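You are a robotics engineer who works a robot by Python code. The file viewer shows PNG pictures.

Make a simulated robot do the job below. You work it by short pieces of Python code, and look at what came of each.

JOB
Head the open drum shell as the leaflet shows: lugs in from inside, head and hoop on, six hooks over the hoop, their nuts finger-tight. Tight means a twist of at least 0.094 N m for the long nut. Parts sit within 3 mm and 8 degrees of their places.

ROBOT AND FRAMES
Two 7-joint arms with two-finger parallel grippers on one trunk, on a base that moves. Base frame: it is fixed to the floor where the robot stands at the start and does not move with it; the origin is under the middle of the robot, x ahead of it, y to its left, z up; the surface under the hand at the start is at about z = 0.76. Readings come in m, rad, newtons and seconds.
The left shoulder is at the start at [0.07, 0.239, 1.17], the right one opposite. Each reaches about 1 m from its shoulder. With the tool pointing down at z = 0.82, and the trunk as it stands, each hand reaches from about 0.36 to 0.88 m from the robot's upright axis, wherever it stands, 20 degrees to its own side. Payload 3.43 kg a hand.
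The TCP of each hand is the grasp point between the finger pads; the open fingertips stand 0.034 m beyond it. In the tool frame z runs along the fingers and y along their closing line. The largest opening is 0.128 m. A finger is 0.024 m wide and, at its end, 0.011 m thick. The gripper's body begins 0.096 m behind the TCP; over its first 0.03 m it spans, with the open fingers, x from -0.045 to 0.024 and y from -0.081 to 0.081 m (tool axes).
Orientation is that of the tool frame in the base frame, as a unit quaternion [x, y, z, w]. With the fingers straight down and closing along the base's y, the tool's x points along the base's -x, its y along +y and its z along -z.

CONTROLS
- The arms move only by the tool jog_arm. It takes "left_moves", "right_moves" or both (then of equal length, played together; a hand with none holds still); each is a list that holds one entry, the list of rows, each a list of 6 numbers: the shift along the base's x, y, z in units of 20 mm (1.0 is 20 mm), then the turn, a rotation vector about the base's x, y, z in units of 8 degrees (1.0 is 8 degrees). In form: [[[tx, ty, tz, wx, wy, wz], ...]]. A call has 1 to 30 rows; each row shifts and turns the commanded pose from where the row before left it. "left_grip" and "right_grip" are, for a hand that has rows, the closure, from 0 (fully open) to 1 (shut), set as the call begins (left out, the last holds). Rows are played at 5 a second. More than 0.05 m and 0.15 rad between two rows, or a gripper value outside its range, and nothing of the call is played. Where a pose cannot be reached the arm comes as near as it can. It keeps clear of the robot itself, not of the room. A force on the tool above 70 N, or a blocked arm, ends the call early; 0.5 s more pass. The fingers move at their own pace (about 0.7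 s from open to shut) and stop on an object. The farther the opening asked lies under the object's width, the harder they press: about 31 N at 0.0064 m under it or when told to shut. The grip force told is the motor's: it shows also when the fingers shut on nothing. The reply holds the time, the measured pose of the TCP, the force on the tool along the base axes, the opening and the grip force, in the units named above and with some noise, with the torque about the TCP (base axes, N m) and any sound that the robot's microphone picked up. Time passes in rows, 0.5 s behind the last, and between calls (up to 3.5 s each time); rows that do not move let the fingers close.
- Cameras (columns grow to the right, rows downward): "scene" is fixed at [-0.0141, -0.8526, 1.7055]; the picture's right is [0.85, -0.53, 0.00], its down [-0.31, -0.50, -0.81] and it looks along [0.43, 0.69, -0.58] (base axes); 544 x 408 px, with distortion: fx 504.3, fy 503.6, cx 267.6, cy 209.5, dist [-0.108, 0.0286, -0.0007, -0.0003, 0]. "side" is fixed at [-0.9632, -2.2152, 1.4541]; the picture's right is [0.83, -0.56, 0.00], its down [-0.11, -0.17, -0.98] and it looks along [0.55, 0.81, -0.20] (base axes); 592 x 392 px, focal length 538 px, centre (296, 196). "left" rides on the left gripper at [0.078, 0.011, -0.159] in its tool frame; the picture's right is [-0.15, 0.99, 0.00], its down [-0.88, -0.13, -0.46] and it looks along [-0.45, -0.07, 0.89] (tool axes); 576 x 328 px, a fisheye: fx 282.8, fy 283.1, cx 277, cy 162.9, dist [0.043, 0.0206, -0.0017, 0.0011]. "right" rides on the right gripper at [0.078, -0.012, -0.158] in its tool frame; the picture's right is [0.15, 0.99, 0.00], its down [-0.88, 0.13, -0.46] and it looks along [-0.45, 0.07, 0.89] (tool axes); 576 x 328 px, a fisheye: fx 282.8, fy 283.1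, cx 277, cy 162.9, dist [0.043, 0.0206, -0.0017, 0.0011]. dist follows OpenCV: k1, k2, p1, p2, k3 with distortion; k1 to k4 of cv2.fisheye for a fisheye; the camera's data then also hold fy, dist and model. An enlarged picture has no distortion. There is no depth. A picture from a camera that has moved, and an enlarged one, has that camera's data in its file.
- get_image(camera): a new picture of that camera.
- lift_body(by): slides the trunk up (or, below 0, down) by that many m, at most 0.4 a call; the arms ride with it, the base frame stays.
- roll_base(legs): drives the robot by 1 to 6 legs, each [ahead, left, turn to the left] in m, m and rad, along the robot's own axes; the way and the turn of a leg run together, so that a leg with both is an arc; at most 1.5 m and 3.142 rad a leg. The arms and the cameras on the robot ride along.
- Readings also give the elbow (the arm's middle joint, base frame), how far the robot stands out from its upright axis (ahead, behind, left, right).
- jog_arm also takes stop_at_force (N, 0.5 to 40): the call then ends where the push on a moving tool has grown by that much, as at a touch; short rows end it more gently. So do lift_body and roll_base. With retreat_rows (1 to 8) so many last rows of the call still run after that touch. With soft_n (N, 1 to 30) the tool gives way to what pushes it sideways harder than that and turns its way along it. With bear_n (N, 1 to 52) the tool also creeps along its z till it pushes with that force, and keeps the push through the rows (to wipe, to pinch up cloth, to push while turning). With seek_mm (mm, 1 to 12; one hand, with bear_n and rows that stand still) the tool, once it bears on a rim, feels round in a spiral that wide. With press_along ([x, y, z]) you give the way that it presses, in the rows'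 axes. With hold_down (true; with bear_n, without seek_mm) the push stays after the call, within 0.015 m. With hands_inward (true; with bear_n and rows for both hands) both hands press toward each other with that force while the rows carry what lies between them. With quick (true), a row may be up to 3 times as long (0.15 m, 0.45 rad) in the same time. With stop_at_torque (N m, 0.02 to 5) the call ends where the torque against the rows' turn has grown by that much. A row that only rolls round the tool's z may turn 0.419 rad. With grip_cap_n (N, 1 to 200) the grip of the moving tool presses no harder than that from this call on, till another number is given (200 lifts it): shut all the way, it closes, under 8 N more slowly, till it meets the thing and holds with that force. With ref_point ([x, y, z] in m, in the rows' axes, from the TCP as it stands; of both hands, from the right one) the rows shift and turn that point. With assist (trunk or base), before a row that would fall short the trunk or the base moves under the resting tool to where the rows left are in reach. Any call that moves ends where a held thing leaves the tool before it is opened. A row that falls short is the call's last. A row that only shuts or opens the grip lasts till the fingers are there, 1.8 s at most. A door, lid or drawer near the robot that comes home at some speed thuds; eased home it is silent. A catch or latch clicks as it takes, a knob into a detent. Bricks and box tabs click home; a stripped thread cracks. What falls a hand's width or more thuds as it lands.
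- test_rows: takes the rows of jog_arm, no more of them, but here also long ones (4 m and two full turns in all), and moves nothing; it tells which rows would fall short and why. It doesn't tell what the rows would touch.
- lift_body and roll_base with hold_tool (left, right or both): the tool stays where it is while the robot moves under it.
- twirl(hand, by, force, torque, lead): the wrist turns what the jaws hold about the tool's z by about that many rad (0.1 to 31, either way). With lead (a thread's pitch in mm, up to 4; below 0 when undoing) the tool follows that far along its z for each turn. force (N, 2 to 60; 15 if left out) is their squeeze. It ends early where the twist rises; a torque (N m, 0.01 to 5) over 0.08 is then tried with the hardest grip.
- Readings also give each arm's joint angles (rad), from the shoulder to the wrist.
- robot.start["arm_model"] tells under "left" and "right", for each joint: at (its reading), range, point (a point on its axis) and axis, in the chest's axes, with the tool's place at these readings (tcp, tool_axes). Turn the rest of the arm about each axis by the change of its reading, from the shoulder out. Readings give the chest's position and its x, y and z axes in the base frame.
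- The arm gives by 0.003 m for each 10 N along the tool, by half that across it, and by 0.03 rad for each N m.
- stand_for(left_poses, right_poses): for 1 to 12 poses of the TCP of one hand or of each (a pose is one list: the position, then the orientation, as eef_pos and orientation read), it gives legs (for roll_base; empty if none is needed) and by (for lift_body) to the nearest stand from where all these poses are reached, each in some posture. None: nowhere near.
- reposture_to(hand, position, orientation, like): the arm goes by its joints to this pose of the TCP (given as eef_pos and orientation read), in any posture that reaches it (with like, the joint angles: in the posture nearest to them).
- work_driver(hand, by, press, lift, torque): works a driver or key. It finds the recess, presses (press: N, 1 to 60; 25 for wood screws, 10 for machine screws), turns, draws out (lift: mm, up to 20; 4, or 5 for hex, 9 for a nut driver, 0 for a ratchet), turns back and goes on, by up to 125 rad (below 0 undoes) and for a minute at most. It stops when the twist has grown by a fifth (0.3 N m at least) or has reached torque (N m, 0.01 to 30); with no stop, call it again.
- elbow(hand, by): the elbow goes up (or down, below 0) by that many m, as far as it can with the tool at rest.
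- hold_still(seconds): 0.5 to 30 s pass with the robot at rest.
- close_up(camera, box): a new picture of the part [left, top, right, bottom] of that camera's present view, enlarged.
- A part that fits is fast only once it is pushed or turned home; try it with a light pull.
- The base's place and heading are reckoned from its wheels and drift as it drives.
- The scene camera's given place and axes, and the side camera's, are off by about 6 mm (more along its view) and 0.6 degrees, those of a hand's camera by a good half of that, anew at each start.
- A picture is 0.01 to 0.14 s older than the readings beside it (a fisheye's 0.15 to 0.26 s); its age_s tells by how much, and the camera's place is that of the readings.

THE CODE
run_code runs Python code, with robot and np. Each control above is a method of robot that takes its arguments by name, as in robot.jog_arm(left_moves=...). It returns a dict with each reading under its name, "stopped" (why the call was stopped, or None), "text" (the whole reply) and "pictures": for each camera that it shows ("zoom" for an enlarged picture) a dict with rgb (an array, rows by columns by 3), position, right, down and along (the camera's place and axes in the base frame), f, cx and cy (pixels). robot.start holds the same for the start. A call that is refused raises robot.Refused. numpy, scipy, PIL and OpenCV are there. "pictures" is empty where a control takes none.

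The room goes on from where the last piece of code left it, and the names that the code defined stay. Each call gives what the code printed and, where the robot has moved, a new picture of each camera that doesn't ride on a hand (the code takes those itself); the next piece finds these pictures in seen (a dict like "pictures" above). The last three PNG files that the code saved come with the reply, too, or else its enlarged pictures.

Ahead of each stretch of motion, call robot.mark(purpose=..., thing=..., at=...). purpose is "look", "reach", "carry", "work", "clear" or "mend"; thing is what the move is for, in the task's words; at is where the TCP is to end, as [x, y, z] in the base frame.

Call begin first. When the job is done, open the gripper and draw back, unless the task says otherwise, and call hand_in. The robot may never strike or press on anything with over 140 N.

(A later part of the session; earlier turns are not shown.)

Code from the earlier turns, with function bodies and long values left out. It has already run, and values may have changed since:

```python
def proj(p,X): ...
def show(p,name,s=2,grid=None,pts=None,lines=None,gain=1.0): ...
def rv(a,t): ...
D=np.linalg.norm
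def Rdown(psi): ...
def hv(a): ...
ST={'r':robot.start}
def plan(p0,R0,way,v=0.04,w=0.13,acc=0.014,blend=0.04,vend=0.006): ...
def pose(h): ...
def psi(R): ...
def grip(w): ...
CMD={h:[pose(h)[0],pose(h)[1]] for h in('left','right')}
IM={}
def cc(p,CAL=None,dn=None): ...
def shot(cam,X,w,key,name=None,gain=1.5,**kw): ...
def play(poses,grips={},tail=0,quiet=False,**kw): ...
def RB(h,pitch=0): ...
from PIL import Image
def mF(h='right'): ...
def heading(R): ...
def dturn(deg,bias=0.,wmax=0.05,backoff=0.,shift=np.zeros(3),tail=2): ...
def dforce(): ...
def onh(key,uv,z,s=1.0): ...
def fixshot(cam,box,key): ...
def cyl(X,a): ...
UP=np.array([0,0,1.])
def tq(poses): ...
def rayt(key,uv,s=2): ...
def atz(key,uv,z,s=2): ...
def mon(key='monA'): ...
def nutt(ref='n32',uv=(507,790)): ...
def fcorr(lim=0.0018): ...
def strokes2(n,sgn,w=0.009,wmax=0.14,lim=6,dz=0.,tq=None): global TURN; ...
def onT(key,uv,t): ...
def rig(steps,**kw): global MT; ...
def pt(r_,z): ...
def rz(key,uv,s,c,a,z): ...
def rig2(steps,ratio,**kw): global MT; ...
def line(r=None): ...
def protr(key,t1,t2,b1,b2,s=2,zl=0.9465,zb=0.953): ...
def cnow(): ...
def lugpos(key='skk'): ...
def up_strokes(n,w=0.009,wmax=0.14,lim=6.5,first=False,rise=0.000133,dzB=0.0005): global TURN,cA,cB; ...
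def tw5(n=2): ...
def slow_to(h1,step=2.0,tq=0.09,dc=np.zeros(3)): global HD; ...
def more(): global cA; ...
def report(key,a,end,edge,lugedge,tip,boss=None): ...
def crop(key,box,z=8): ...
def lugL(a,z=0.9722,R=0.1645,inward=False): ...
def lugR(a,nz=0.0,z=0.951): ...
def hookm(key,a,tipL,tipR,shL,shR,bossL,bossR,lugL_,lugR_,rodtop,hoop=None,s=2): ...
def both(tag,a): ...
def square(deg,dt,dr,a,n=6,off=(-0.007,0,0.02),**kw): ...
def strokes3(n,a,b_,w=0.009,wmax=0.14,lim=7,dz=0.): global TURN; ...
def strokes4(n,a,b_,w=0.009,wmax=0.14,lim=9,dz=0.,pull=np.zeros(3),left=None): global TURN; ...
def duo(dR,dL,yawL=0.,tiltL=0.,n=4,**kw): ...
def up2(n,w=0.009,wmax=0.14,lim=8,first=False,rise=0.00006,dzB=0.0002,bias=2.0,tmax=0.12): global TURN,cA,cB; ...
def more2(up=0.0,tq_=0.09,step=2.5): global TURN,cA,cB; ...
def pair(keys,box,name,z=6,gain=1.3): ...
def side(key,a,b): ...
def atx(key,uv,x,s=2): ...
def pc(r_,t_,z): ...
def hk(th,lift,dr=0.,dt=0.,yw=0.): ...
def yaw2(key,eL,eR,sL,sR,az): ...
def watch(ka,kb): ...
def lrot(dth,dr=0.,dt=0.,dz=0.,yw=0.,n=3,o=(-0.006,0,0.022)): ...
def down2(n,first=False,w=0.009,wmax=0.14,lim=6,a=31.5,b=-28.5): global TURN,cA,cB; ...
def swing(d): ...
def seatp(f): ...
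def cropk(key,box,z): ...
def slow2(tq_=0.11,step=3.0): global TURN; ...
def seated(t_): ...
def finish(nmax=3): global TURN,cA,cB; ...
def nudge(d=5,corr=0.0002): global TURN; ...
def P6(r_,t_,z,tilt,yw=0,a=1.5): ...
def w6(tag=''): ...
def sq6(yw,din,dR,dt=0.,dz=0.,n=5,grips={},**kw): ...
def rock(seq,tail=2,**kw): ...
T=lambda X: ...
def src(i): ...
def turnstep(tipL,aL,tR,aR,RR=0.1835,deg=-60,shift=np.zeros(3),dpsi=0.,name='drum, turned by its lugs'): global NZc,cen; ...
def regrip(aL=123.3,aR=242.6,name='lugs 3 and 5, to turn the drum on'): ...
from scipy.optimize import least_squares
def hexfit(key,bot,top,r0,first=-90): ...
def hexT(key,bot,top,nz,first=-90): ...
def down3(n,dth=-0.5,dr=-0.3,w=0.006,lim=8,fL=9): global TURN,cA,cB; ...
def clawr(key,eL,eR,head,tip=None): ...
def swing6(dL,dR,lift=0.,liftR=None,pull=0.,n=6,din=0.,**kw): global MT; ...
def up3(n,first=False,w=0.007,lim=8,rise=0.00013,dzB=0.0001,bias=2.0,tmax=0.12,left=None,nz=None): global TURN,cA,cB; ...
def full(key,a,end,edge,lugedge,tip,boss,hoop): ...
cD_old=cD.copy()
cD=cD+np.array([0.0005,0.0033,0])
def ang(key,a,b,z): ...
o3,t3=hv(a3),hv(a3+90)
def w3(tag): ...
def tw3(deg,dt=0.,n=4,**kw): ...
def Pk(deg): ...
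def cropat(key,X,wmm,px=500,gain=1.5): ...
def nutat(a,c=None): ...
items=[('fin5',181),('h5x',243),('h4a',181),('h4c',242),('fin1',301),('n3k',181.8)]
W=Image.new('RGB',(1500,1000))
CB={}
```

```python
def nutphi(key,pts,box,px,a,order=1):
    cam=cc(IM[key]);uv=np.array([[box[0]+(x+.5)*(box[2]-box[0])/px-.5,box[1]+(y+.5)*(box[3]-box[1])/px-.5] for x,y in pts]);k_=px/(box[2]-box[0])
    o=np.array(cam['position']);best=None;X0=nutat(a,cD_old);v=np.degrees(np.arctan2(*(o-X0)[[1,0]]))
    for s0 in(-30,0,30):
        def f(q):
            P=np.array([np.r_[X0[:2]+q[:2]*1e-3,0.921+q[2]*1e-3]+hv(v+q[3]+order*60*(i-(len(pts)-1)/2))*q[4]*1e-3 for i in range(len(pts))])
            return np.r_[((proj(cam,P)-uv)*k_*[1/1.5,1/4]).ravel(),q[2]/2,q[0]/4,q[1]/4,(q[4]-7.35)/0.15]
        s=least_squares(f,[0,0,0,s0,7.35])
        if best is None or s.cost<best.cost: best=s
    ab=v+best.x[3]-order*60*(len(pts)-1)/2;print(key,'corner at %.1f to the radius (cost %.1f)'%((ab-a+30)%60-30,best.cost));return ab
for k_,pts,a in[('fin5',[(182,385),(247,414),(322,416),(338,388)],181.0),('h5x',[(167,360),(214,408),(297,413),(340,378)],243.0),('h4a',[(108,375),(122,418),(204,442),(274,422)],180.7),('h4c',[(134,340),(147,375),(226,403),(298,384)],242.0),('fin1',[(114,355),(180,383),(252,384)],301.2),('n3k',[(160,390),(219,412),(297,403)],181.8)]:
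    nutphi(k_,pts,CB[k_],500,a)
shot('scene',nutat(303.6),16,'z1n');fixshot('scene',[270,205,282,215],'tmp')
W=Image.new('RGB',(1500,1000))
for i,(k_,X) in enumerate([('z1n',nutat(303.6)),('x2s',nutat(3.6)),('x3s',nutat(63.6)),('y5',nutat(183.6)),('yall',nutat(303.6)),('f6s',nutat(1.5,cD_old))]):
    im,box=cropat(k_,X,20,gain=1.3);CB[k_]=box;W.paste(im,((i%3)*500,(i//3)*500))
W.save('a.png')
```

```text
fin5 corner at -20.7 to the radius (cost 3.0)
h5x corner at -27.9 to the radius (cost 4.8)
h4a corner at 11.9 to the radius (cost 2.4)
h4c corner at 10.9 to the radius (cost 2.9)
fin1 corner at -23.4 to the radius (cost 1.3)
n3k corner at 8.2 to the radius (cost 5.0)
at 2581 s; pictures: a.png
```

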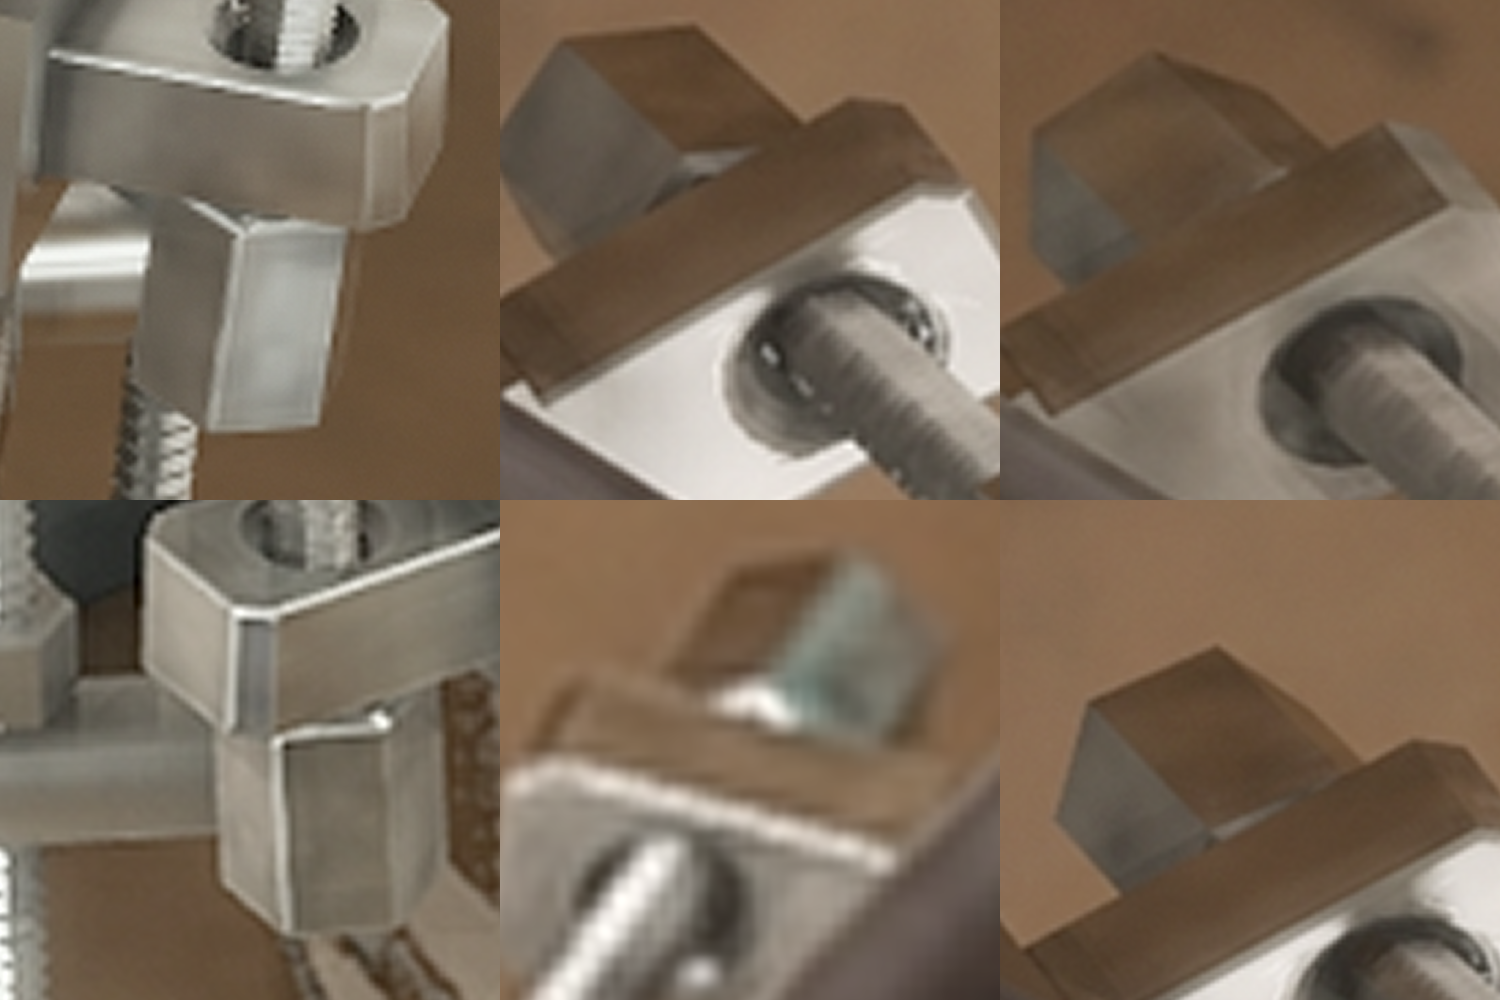

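```python
for k_,pts,a,o_ in[('z1n',[(130,385),(207,430),(318,425)],303.6,1),('x2s',[(2,130),(67,42),(193,26)],3.6,-1),('x3s',[(30,243),(32,135),(157,52),(255,88)],63.9,-1),('y5',[(222,378),(285,430),(400,425),(440,382)],183.4,1)]:
    nutphi(k_,pts,CB[k_],500,a,o_)
print('then: nut2',(97.7+180-243.0+30)%60-30,'nut4',(77.5+180-242.2+30)%60-30)
show(cc(IM['f5']),'a.png',s=2,gain=1.5);show(cc(IM['hy1b']),'b.png',s=2,gain=1.5)
```

```text
z1n corner at -29.0 to the radius (cost 1.7)
x2s corner at -29.8 to the radius (cost 12.6)
x3s corner at -0.0 to the radius (cost 23.1)
y5 corner at -28.1 to the radius (cost 13.2)
then: nut2 -25.30000000000001 nut4 15.300000000000011
at 2581 s; pictures: a.png, b.png
```

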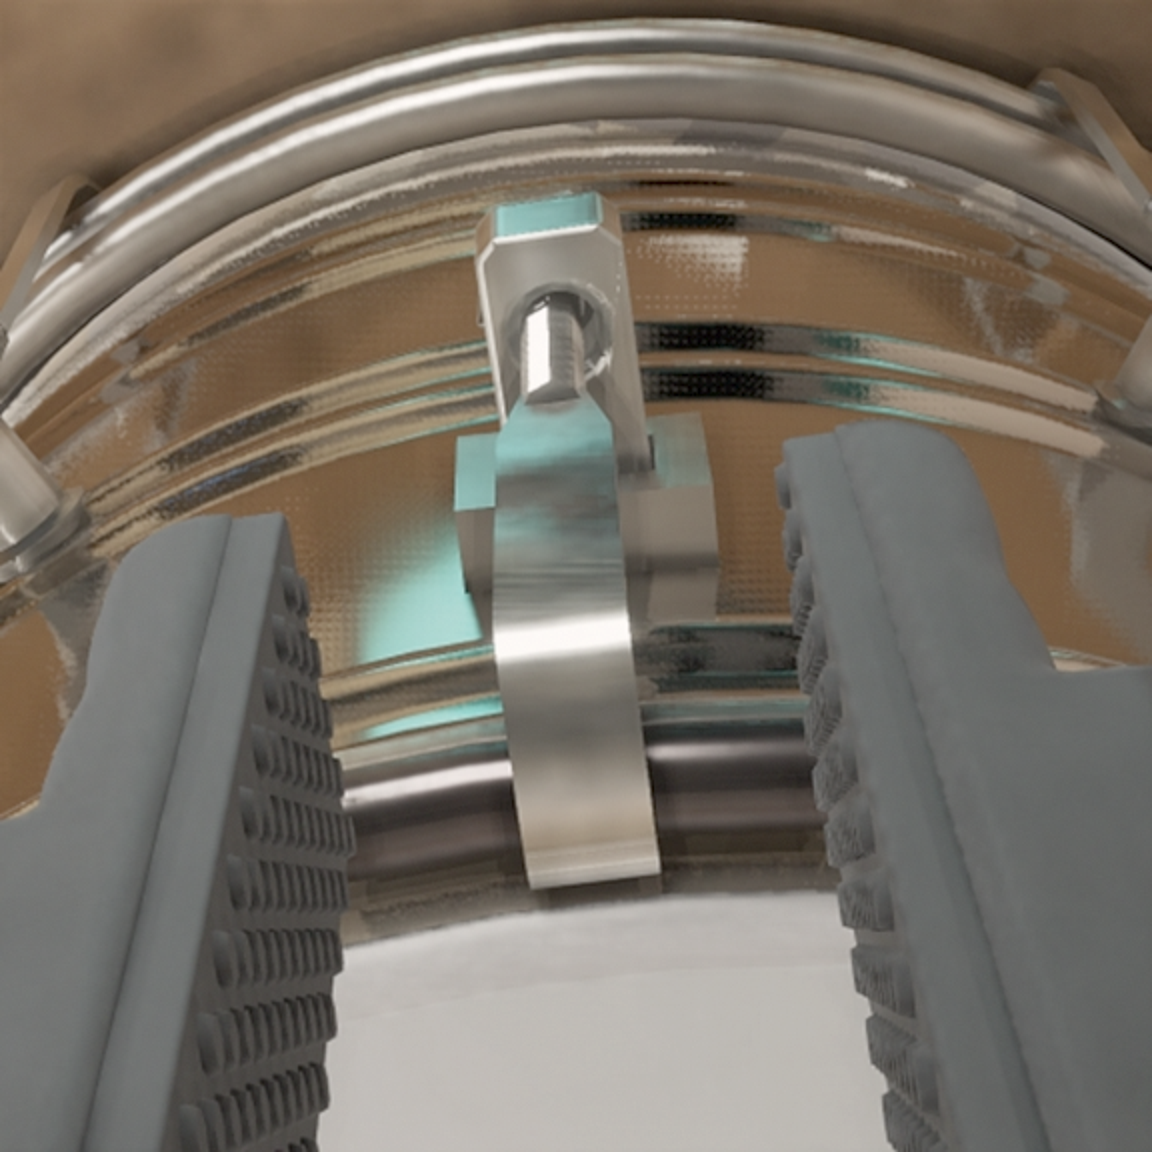

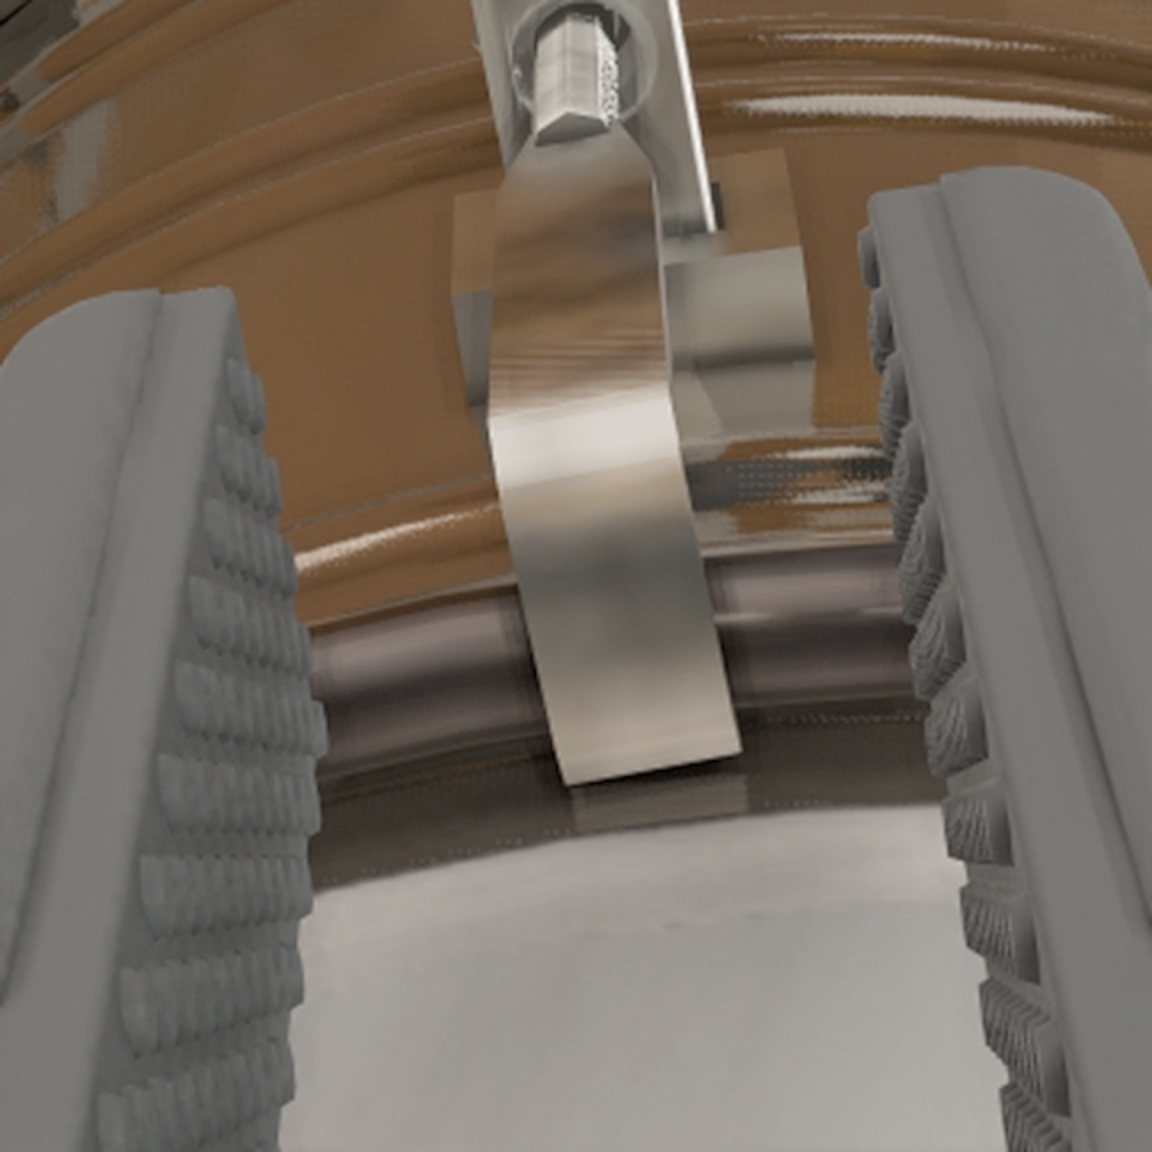

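```python
cD_now=cD.copy();cD=cD_old.copy()
full('f5',181.0,[(530,889),(660,874)],[(632,650),(658,850)],[(648,465),(620,250)],[(495,240),(599,224)],[(455,514),(712,484)],(645,740))
print('hy1b boss',ang('hy1b',(452,295),(800,247),0.953)+90,'end',ang('hy1b',(567,787),(741,751),1.0278)+90,'side',ang('hy1b',(731,710),(682,455),1.031))
cD=cD_now
show(cc(IM['lk15']),'a.png',s=2,gain=1.5)
W=Image.new('RGB',(1500,1000))
for i,(k_,a) in enumerate([('fin5',181),('q5r',182),('h5b',182),('h5x',243)]):
    im,box=cropat(k_,nutat(a,cD_old)+UP*0.008,26);CB[k_]=box;W.paste(im,((i%3)*500,(i//3)*500));print(k_,heading(IM[k_]['R']))
W.save('b.png')
```

```text
-- f5 boss r 147.2 t 0.9 z 953.0 face normal 182.0 hoop r 151.7 t -2.6 z 1021.0
f5 width 10.0 ang 181.9 R 143.5 yaw(ccw) 0.4
  side edge yaw 1.9
  claw end r 143.5 t 2.2 z 1027.8
  lug yaw 2.3  at boss r 148.1 t -5.6 z 947.5 tip r 172.3 t 1.9 z 948.5 stands out 24.2
hy1b boss -59.09062868600057 end -54.35594091400873 side -56.185726179584016
fin5 -9.71818931300384
q5r 1.9446058054406883
h5b 2.1381015681486235
h5x 62.761724842456545
at 2581 s; pictures: a.png, b.png
```

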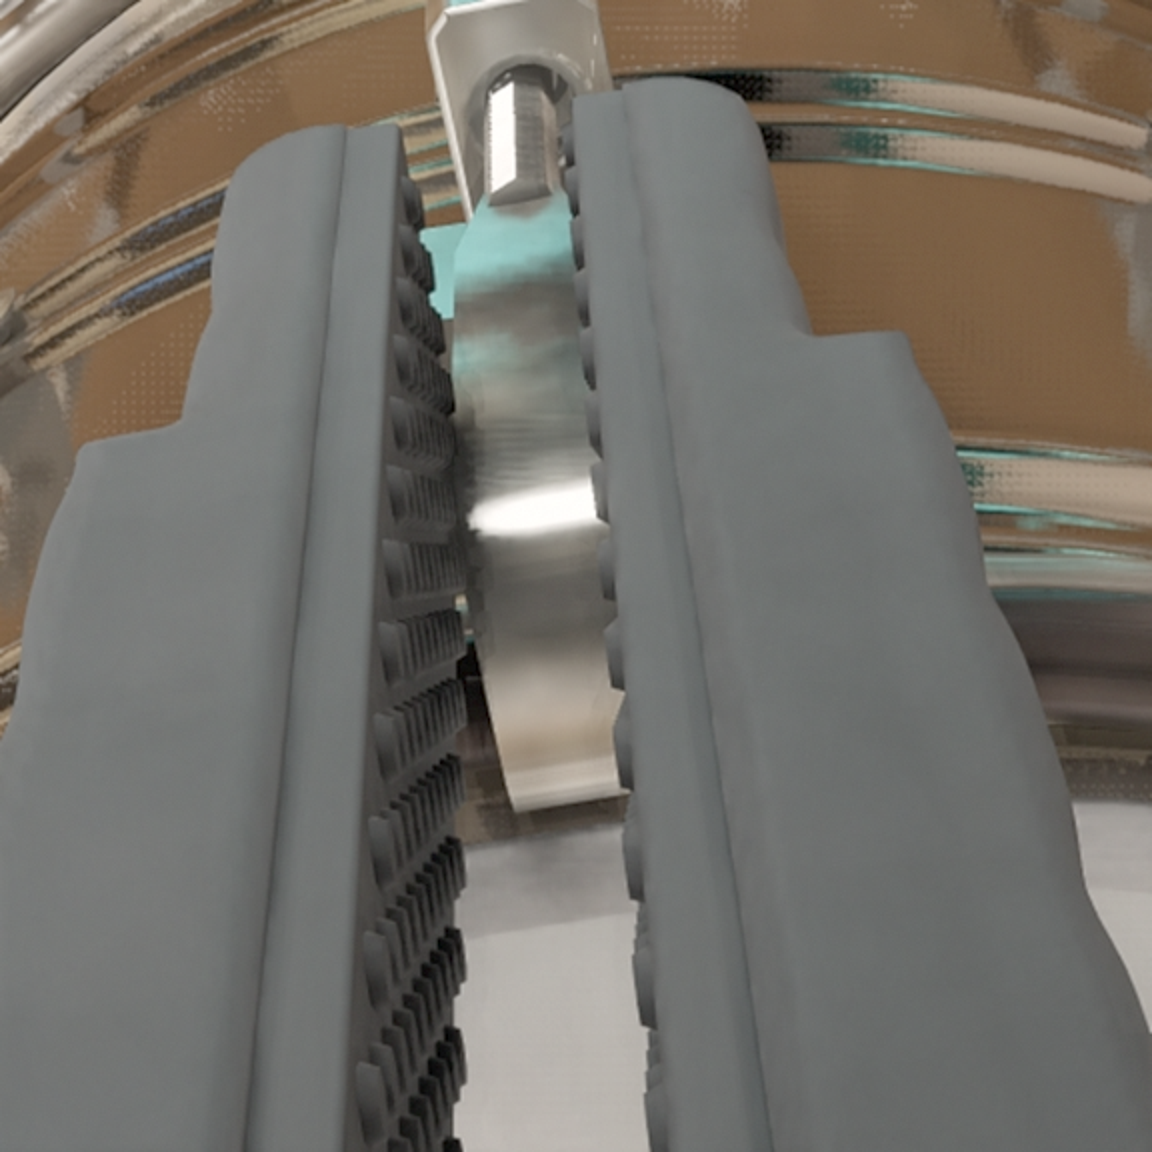

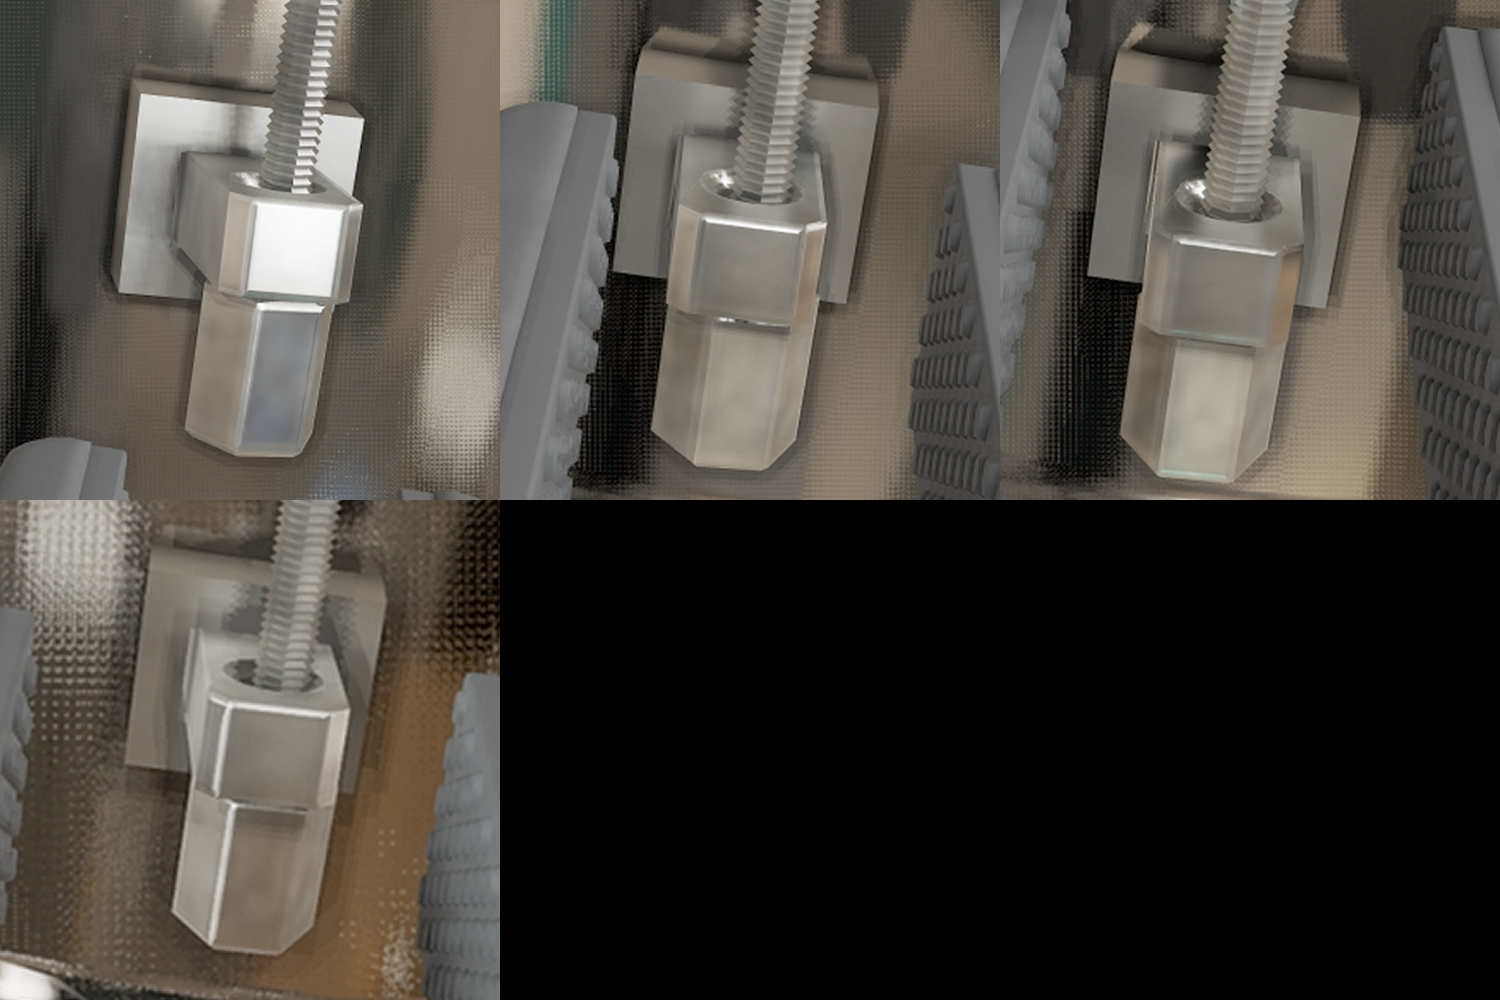

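```python
for k_,pts,a in[('fin5',[(184,430),(238,455),(300,456),(314,432)],182.0),('q5r',[(152,428),(193,466),(262,469),(295,440)],182.0),('h5b',[(120,432),(158,478),(230,482),(267,447)],182.0),('h5x',[(172,410),(210,449),(281,454),(315,425)],243.0)]:
    nutphi(k_,pts,CB[k_],500,a)
print('lk15 hook',ang('lk15',(517,812),(630,794),1.0278)+90,ang('lk15',(515,800),(482,660),1.031),psi(IM['lk15']['R']))
def bossn(key,a,b,L=24.8e-3):
    # heading of the socket's face from its two top corners, at one height
    return ang(key,a,b,0.953)
print([ (k_,round(IM[k_]['raw'].get('age_s',0),2)) for k_ in('fin5','q5r')], IM['fin5'].keys())
```

```text
fin5 corner at -22.3 to the radius (cost 3.7)
q5r corner at -24.6 to the radius (cost 2.7)
h5b corner at -27.3 to the radius (cost 3.3)
h5x corner at -27.7 to the radius (cost 2.2)
lk15 hook 181.99629240127945 -176.55872002958023 0.08489801297078294
[('fin5', 0.22), ('q5r', 0.23)] dict_keys(['position', 'right', 'down', 'along', 'f', 'cx', 'cy', 'age_s', 'rgb', 'cam', 'raw', 'tcp', 'R'])
at 2581 s; pictures: none, as the robot has not moved
```

```python
raw=dict(robot.get_image(camera='scene')['pictures']['scene']);raw['cam']='scene';IM['sc']=raw
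show(cc(raw),'a.png',s=2,gain=1.2)
for uv in[(800,413),(960,497),(1060,548)]: print(onh('sc',uv,0.761,2))
k=IM['x6c']
def atx(key,uv,x,s=2):
    o,d=rayt(key,uv,s);return o+d*(x-o[0])/d[0]
T1,T2=atz('x6c',(497,748),0.0415),atz('x6c',(607,760),0.0415);print(T1*1e3,T2*1e3,D(T1-T2))
B1,B2=atz('x6c',(436,610),0.0665),atz('x6c',(692,643),0.0665);print(B1*1e3,B2*1e3,D(B1-B2))
print(cyl(k['tcp'],243.9),cyl(CMD['right'][0],243.9),heading(k['R']))
print(tq({'left':[lugL(63.9)]+[lugL(a,R=0.164) for a in range(58,2,-6)]+[lugL(3.5,z=1.085),(np.array([0.62,0.25,1.10]),Rdown(-150))],'right':[lugR(243.9,z=0.956)]+[lugR(a,z=0.956) for a in range(238,182,-6)]}))
```

```text
[1.062  0.0655 0.761 ]
[ 1.1122 -0.2223  0.761 ]
[ 1.1429 -0.3753  0.761 ]
[ 7.167 -3.857 41.5  ] [ 7.4671  5.9718 41.5   ] 0.009833354037298266
[ 11.1804 -11.0796  66.5   ] [11.5187 14.1093 66.5   ] 0.02519122818744717
r 209.0 t -2.5 z 941.8 r 208.2 t -0.2 z 945.0 63.662735268385646
left hand would fall short: row 7, 8, 9, 10, 11, 12, 13 (row 7: the arm is stretched; short by 0.018 m and 0.105 rad; another posture of the arm reaches the last pose; with assist the robot looks for a place from which the rows are in reach)
at 2581 s; pictures: scene, side, a.png
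```

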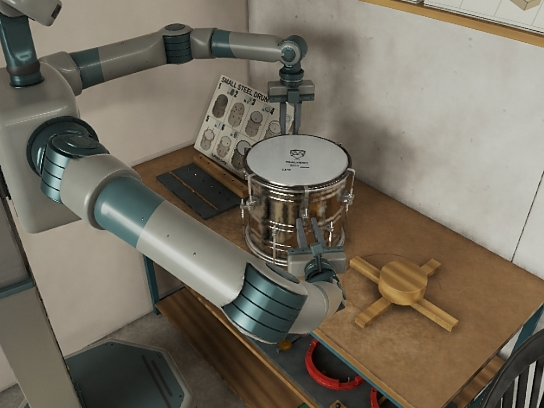

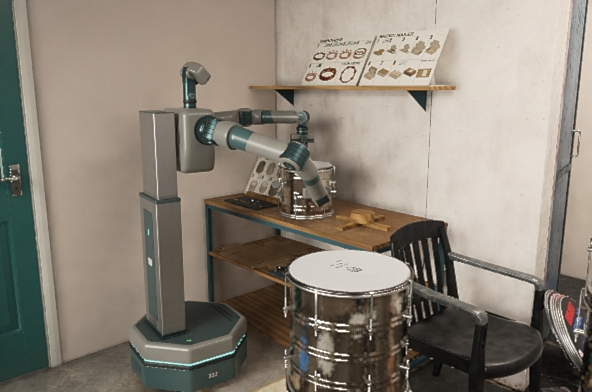

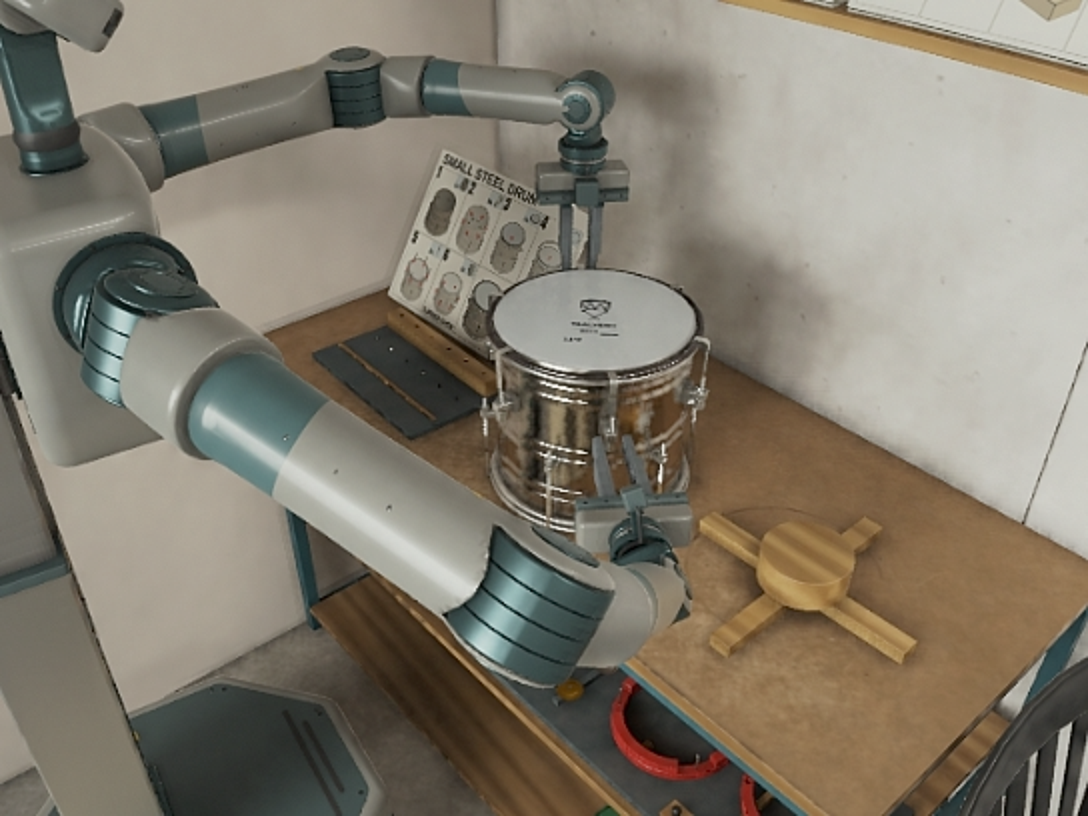

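```python
pl_,Rl_=CMD['left'];pr_,Rr_=CMD['right'];g4=lugL(123.7,z=1.084,R=0.165)
gR=(pr_+Rr_@np.array([0.0135,0.0011,0.0235]),RB(63.4));print(cyl(gR[0],243.9))
PL=plan(pl_,Rl_,[(pl_+UP*0.05+o3*0.002,Rl_,0.025),lugL(94,z=1.088,R=0.156)+(0.08,),g4],v=0.035,w=0.13)
PR=plan(pr_,Rr_,[gR],v=0.004,w=0.03)
t=tq({'left':PL,'right':PR});print(len(PL),len(PR),t)
if t.startswith('every'):
    robot.mark(purpose='mend',thing='lugs 4 and 6, to turn the drum back to its first heading',at=list(map(float,g4[0])))
    r=play({'left':PL,'right':PR},{'left':grip(0.032),'right':grip(0.026)},tail=2)
    shot('left',np.r_[(cD+hv(123.7)*0.156)[:2],1.005],100,'x4b','a.png')
    shot('right',np.r_[(cD+hv(243.9)*0.157)[:2],0.945],90,'x6d','b.png')
```

```text
r 184.7 t 1.1 z 958.5
11 7 every row is in reach
l t 2583.9 p [0.588  0.2635 1.0808] psi -55.5 F [-0.29, -0.4, 0.31] T [-0.01, 0.0, -0.03] w 0.0321 0.1 err [-2.4  2.4 -3.2] [0.1 0.2 0.8] rows 13
r t 2583.9 p [ 0.601  -0.0428  0.9543] psi 121.8 F [-0.15, -0.13, -0.14] T [-0.01, 0.01, -0.01] w 0.0258 0.0 err [-0.6 -0.2 -4.2] [0.1 0.  0.2] rows 13
  >> stops so far: 1
at 2584 s; pictures: scene, side, a.png, b.png
```

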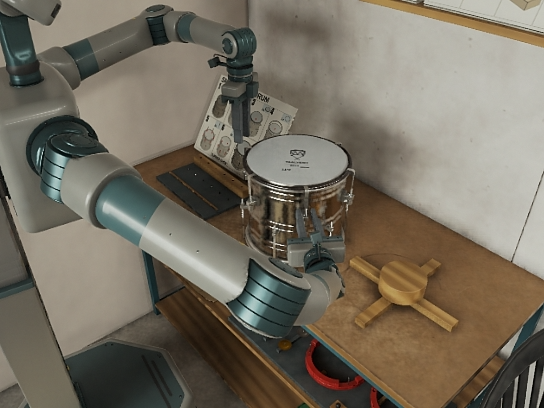

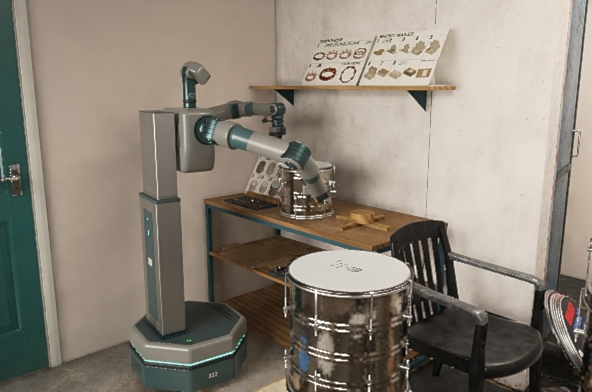

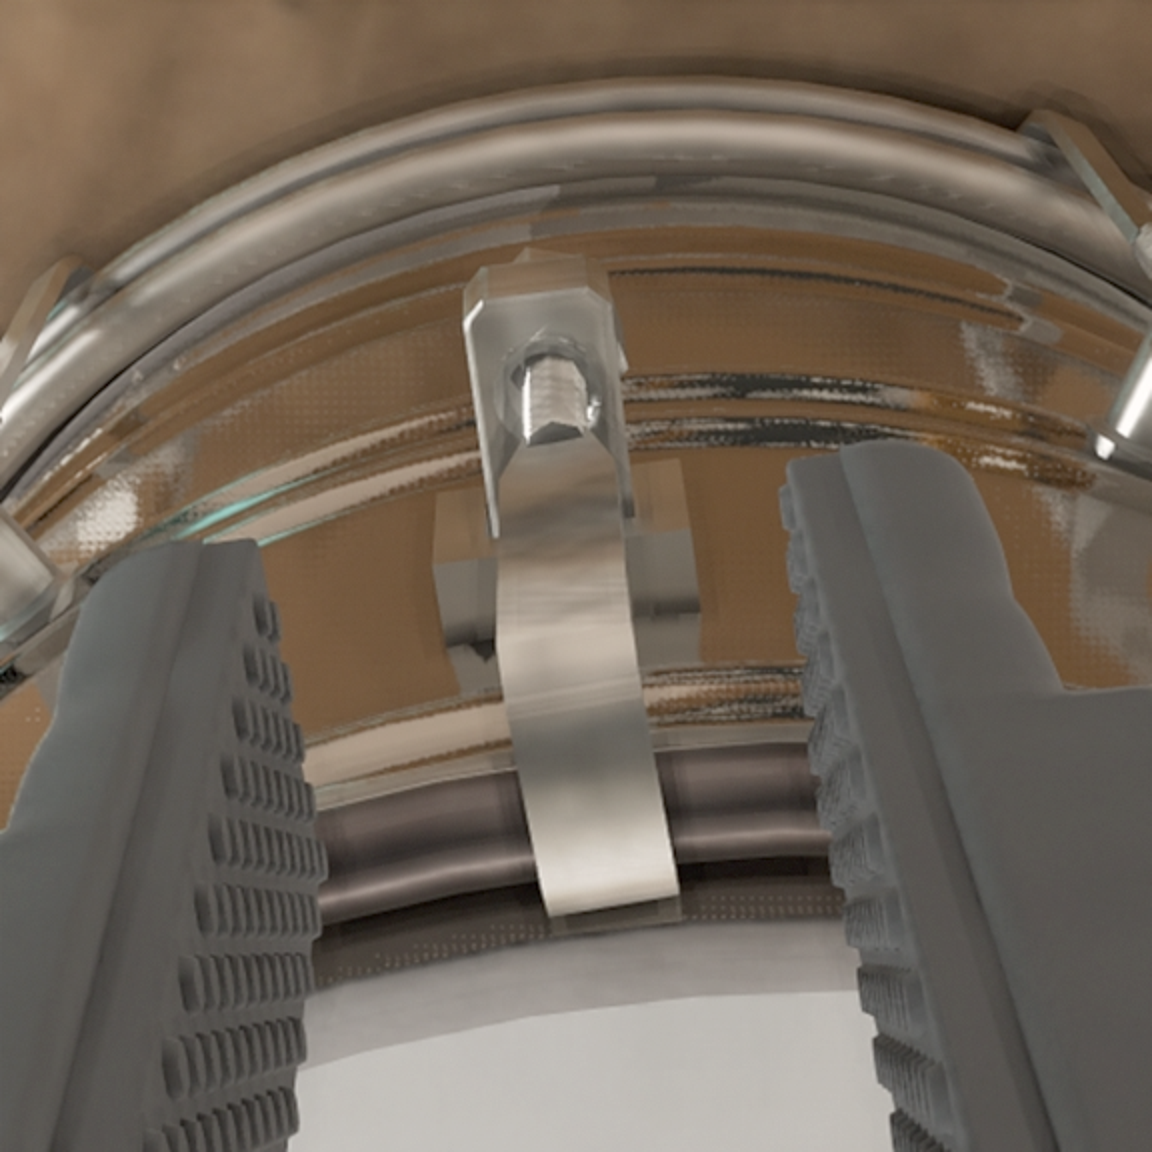

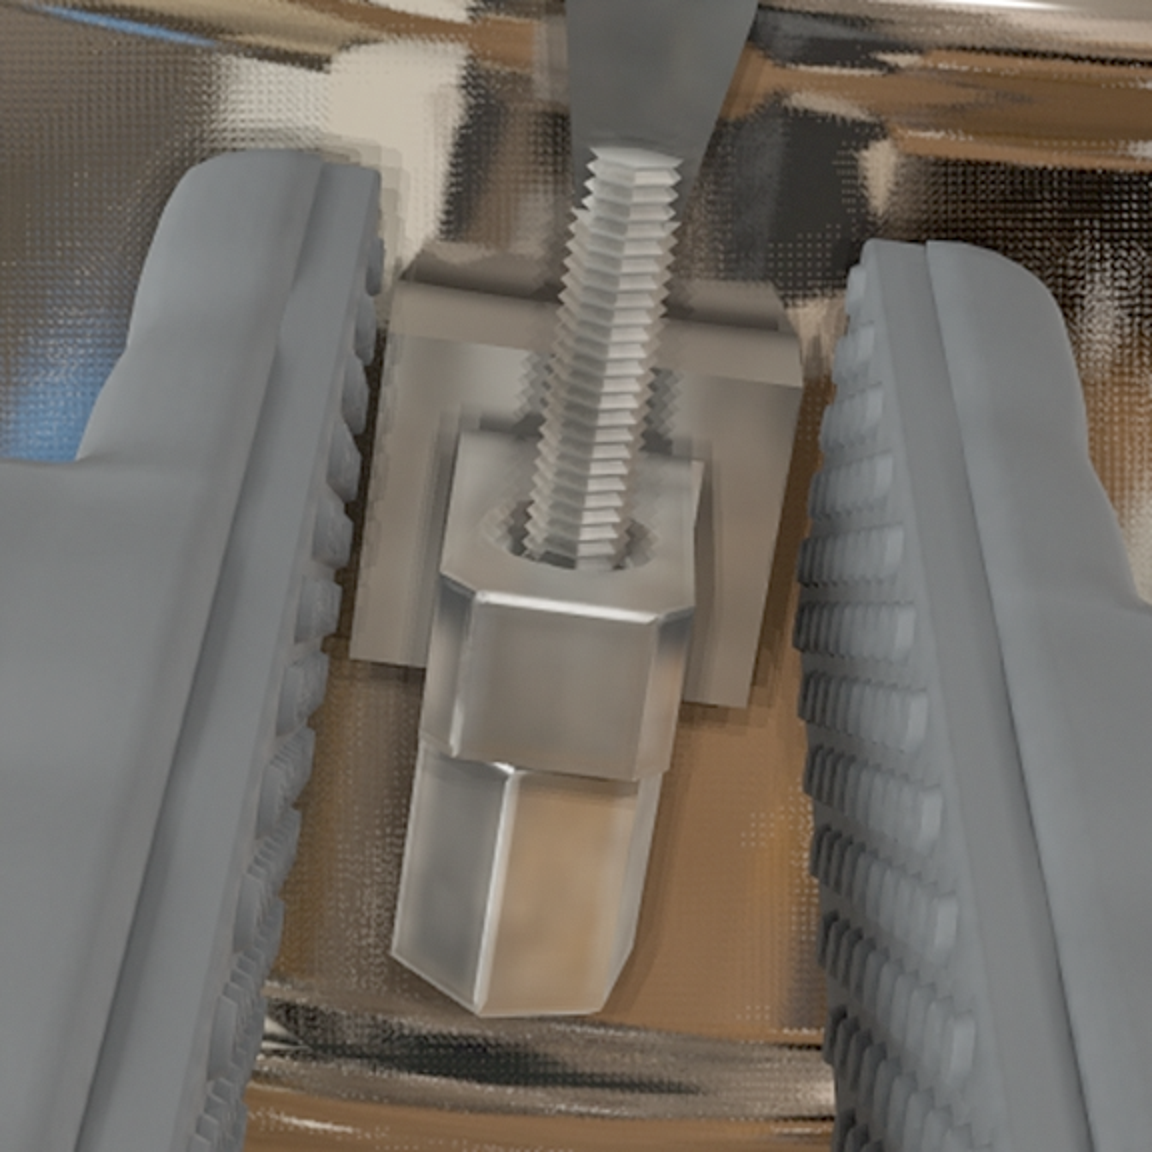

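```python
full('x4b',123.7,[(550,917),(680,895)],[(645,700),(676,870)],[(494,535),(465,325)],[(484,298),(588,285)],[(432,567),(692,530)],(656,752))
T1,T2=atz('x6d',(478,592),0.0175),atz('x6d',(660,616),0.0175);print(T1*1e3,T2*1e3,D(T1-T2))
k=IM['x4b'];p,R=CMD['left'];pr_,Rr_=CMD['right']
X=(onh('x4b',(484,298),0.9485,2)+onh('x4b',(588,285),0.9485,2))/2
d=X-hv(123)*0.0018-k['tcp'];pn=p+d;pn[2]=p[2]+0.9715-(k['tcp'][2]+pose('left')[0][2])/2;Rn=rv(UP,np.radians(-1.5))@R
gR=(pr_+Rr_[:,1]*(T1[1]+T2[1])/2,Rr_);print((d*1e3).round(1),pn,psi(Rn))
PL=plan(p,R,[(pn+UP*0.05+hv(123.7)*0.002,Rn,0.02),(pn,Rn)],v=0.022)
robot.mark(purpose='mend',thing='drum, turned back to its first heading',at=list(map(float,lugL(62)[0])))
r=play({'left':PL,'right':[gR]},{'left':grip(0.026),'right':grip(0.022)},quiet=True)
if not(r['stopped'] or D(mF('left'))>3 or D(mF())>3):
    r=play({'left':[(pn,Rn)]*3,'right':[gR]*3},{'left':1.0,'right':1.0},quiet=True)
    cen={'left':cD-np.array([-0.0020,0.0026,0]),'right':cD-np.array([-0.001,0,0])};NZc=0.024
    dforce()
    if all(0.0125<ST['r'][h+'_gripper_width']<0.0145 and D(mF(h))<10 for h in('left','right')):
        r=dturn(-62,bias=0.0005,backoff=0.8);print(r['clock'],r['stopped'])
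else: print('touch',mF('left'),mF())
```

```text
-- x4b boss r 141.4 t 1.5 z 953.0 face normal 124.4 hoop r 148.0 t -5.4 z 1021.0
x4b width 9.9 ang 123.3 R 139.0 yaw(ccw) 3.2
  side edge yaw 3.0
  claw end r 139.0 t -1.0 z 1027.8
  lug yaw -0.5  at boss r 141.8 t 8.0 z 947.5 tip r 165.2 t 0.8 z 948.5 stands out 23.4
[-5.3714 -5.3188 17.5   ] [-5.3805  4.6226 17.5   ] 0.009941345555034878
[   1.6   -2.4 -133.7] [0.592  0.2586 0.974 ] -57.79999999999999
left ang 123.8 F out -0.0 ccw -1.5 z 0.1 T [0.02, 0.03, 0.03] w 0.0132 
right ang 243.9 F out -0.1 ccw -0.2 z 1.7 T [0.0, 0.02, 0.03] w 0.0134 
left ang 62.6 F out 1.9 ccw 2.9 z 3.2 T [0.04, 0.1, -0.1] w 0.0131 
right ang 182.7 F out -3.6 ccw 2.7 z -0.0 T [-0.04, 0.0, -0.19] w 0.0134 
2592.8 None
at 2593 s; pictures: scene, side
```

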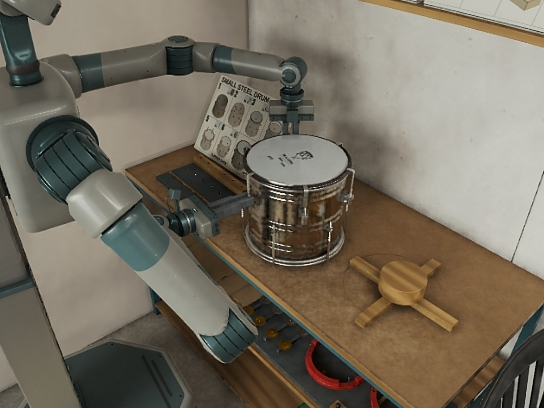

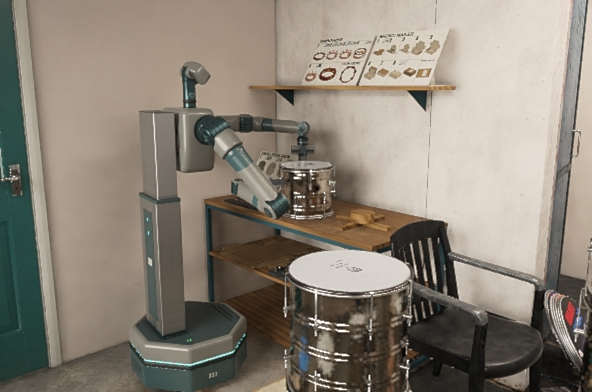

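```python
pl_,Rl_=CMD['left'];pr_,Rr_=CMD['right'];print(ST['r']['right_elbow'],ST['r']['right_joint angles'])
pA=pl_+UP*0.113+hv(62.6)*0.002
PL=[(pl_,Rl_)]*2+plan(pl_,Rl_,[(pA,Rl_)],v=0.03)
PR=[(pr_,Rr_)]*2+plan(pr_,Rr_,[(pr_-Rr_[:,2]*0.05+UP*0.004,Rr_)],v=0.02)
t=tq({'left':PL,'right':PR});print(t)
if t.startswith('every'):
    robot.mark(purpose='clear',thing='drum',at=list(map(float,pA)))
    r=play({'left':PL,'right':PR},{'left':grip(0.036),'right':grip(0.036)},tail=2,stop_at_force=10)
    print(r['right_elbow'])
    shot('left',np.r_[(cD+hv(62.6)*0.156)[:2],1.005],100,'e4','a.png')
    shot('left',np.r_[(cD+hv(2.6)*0.156)[:2],0.99],110,'e3','b.png')
    shot('right',np.r_[(cD+hv(182.6)*0.157)[:2],0.975],170,'e6','c.png')
```

```text
[0.2699, -0.2283, 0.9221] [0.504, 0.613, -1.55, 2.384, -1.063, -1.618, -1.758]
every row is in reach
l t 2598.9 p [0.7611 0.2724 1.0853] psi -118.6 F [-0.06, -0.94, 0.17] T [0.04, 0.01, -0.02] w 0.0364 0.0 err [-0.1  2.2 -1.7] [0.1 0.3 0.4] rows 10
r t 2598.9 p [0.4456 0.1136 0.9584] psi -25.5 F [0.18, -0.02, -0.07] T [0.0, 0.01, -0.01] w 0.0361 0.0 err [-1.9  0.3 -4.1] [-0.1 -0.2 -0. ] rows 10
  >> stops so far: 1
[0.2452, -0.228, 0.9049]
at 2599 s; pictures: scene, side, a.png, b.png, c.png
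```

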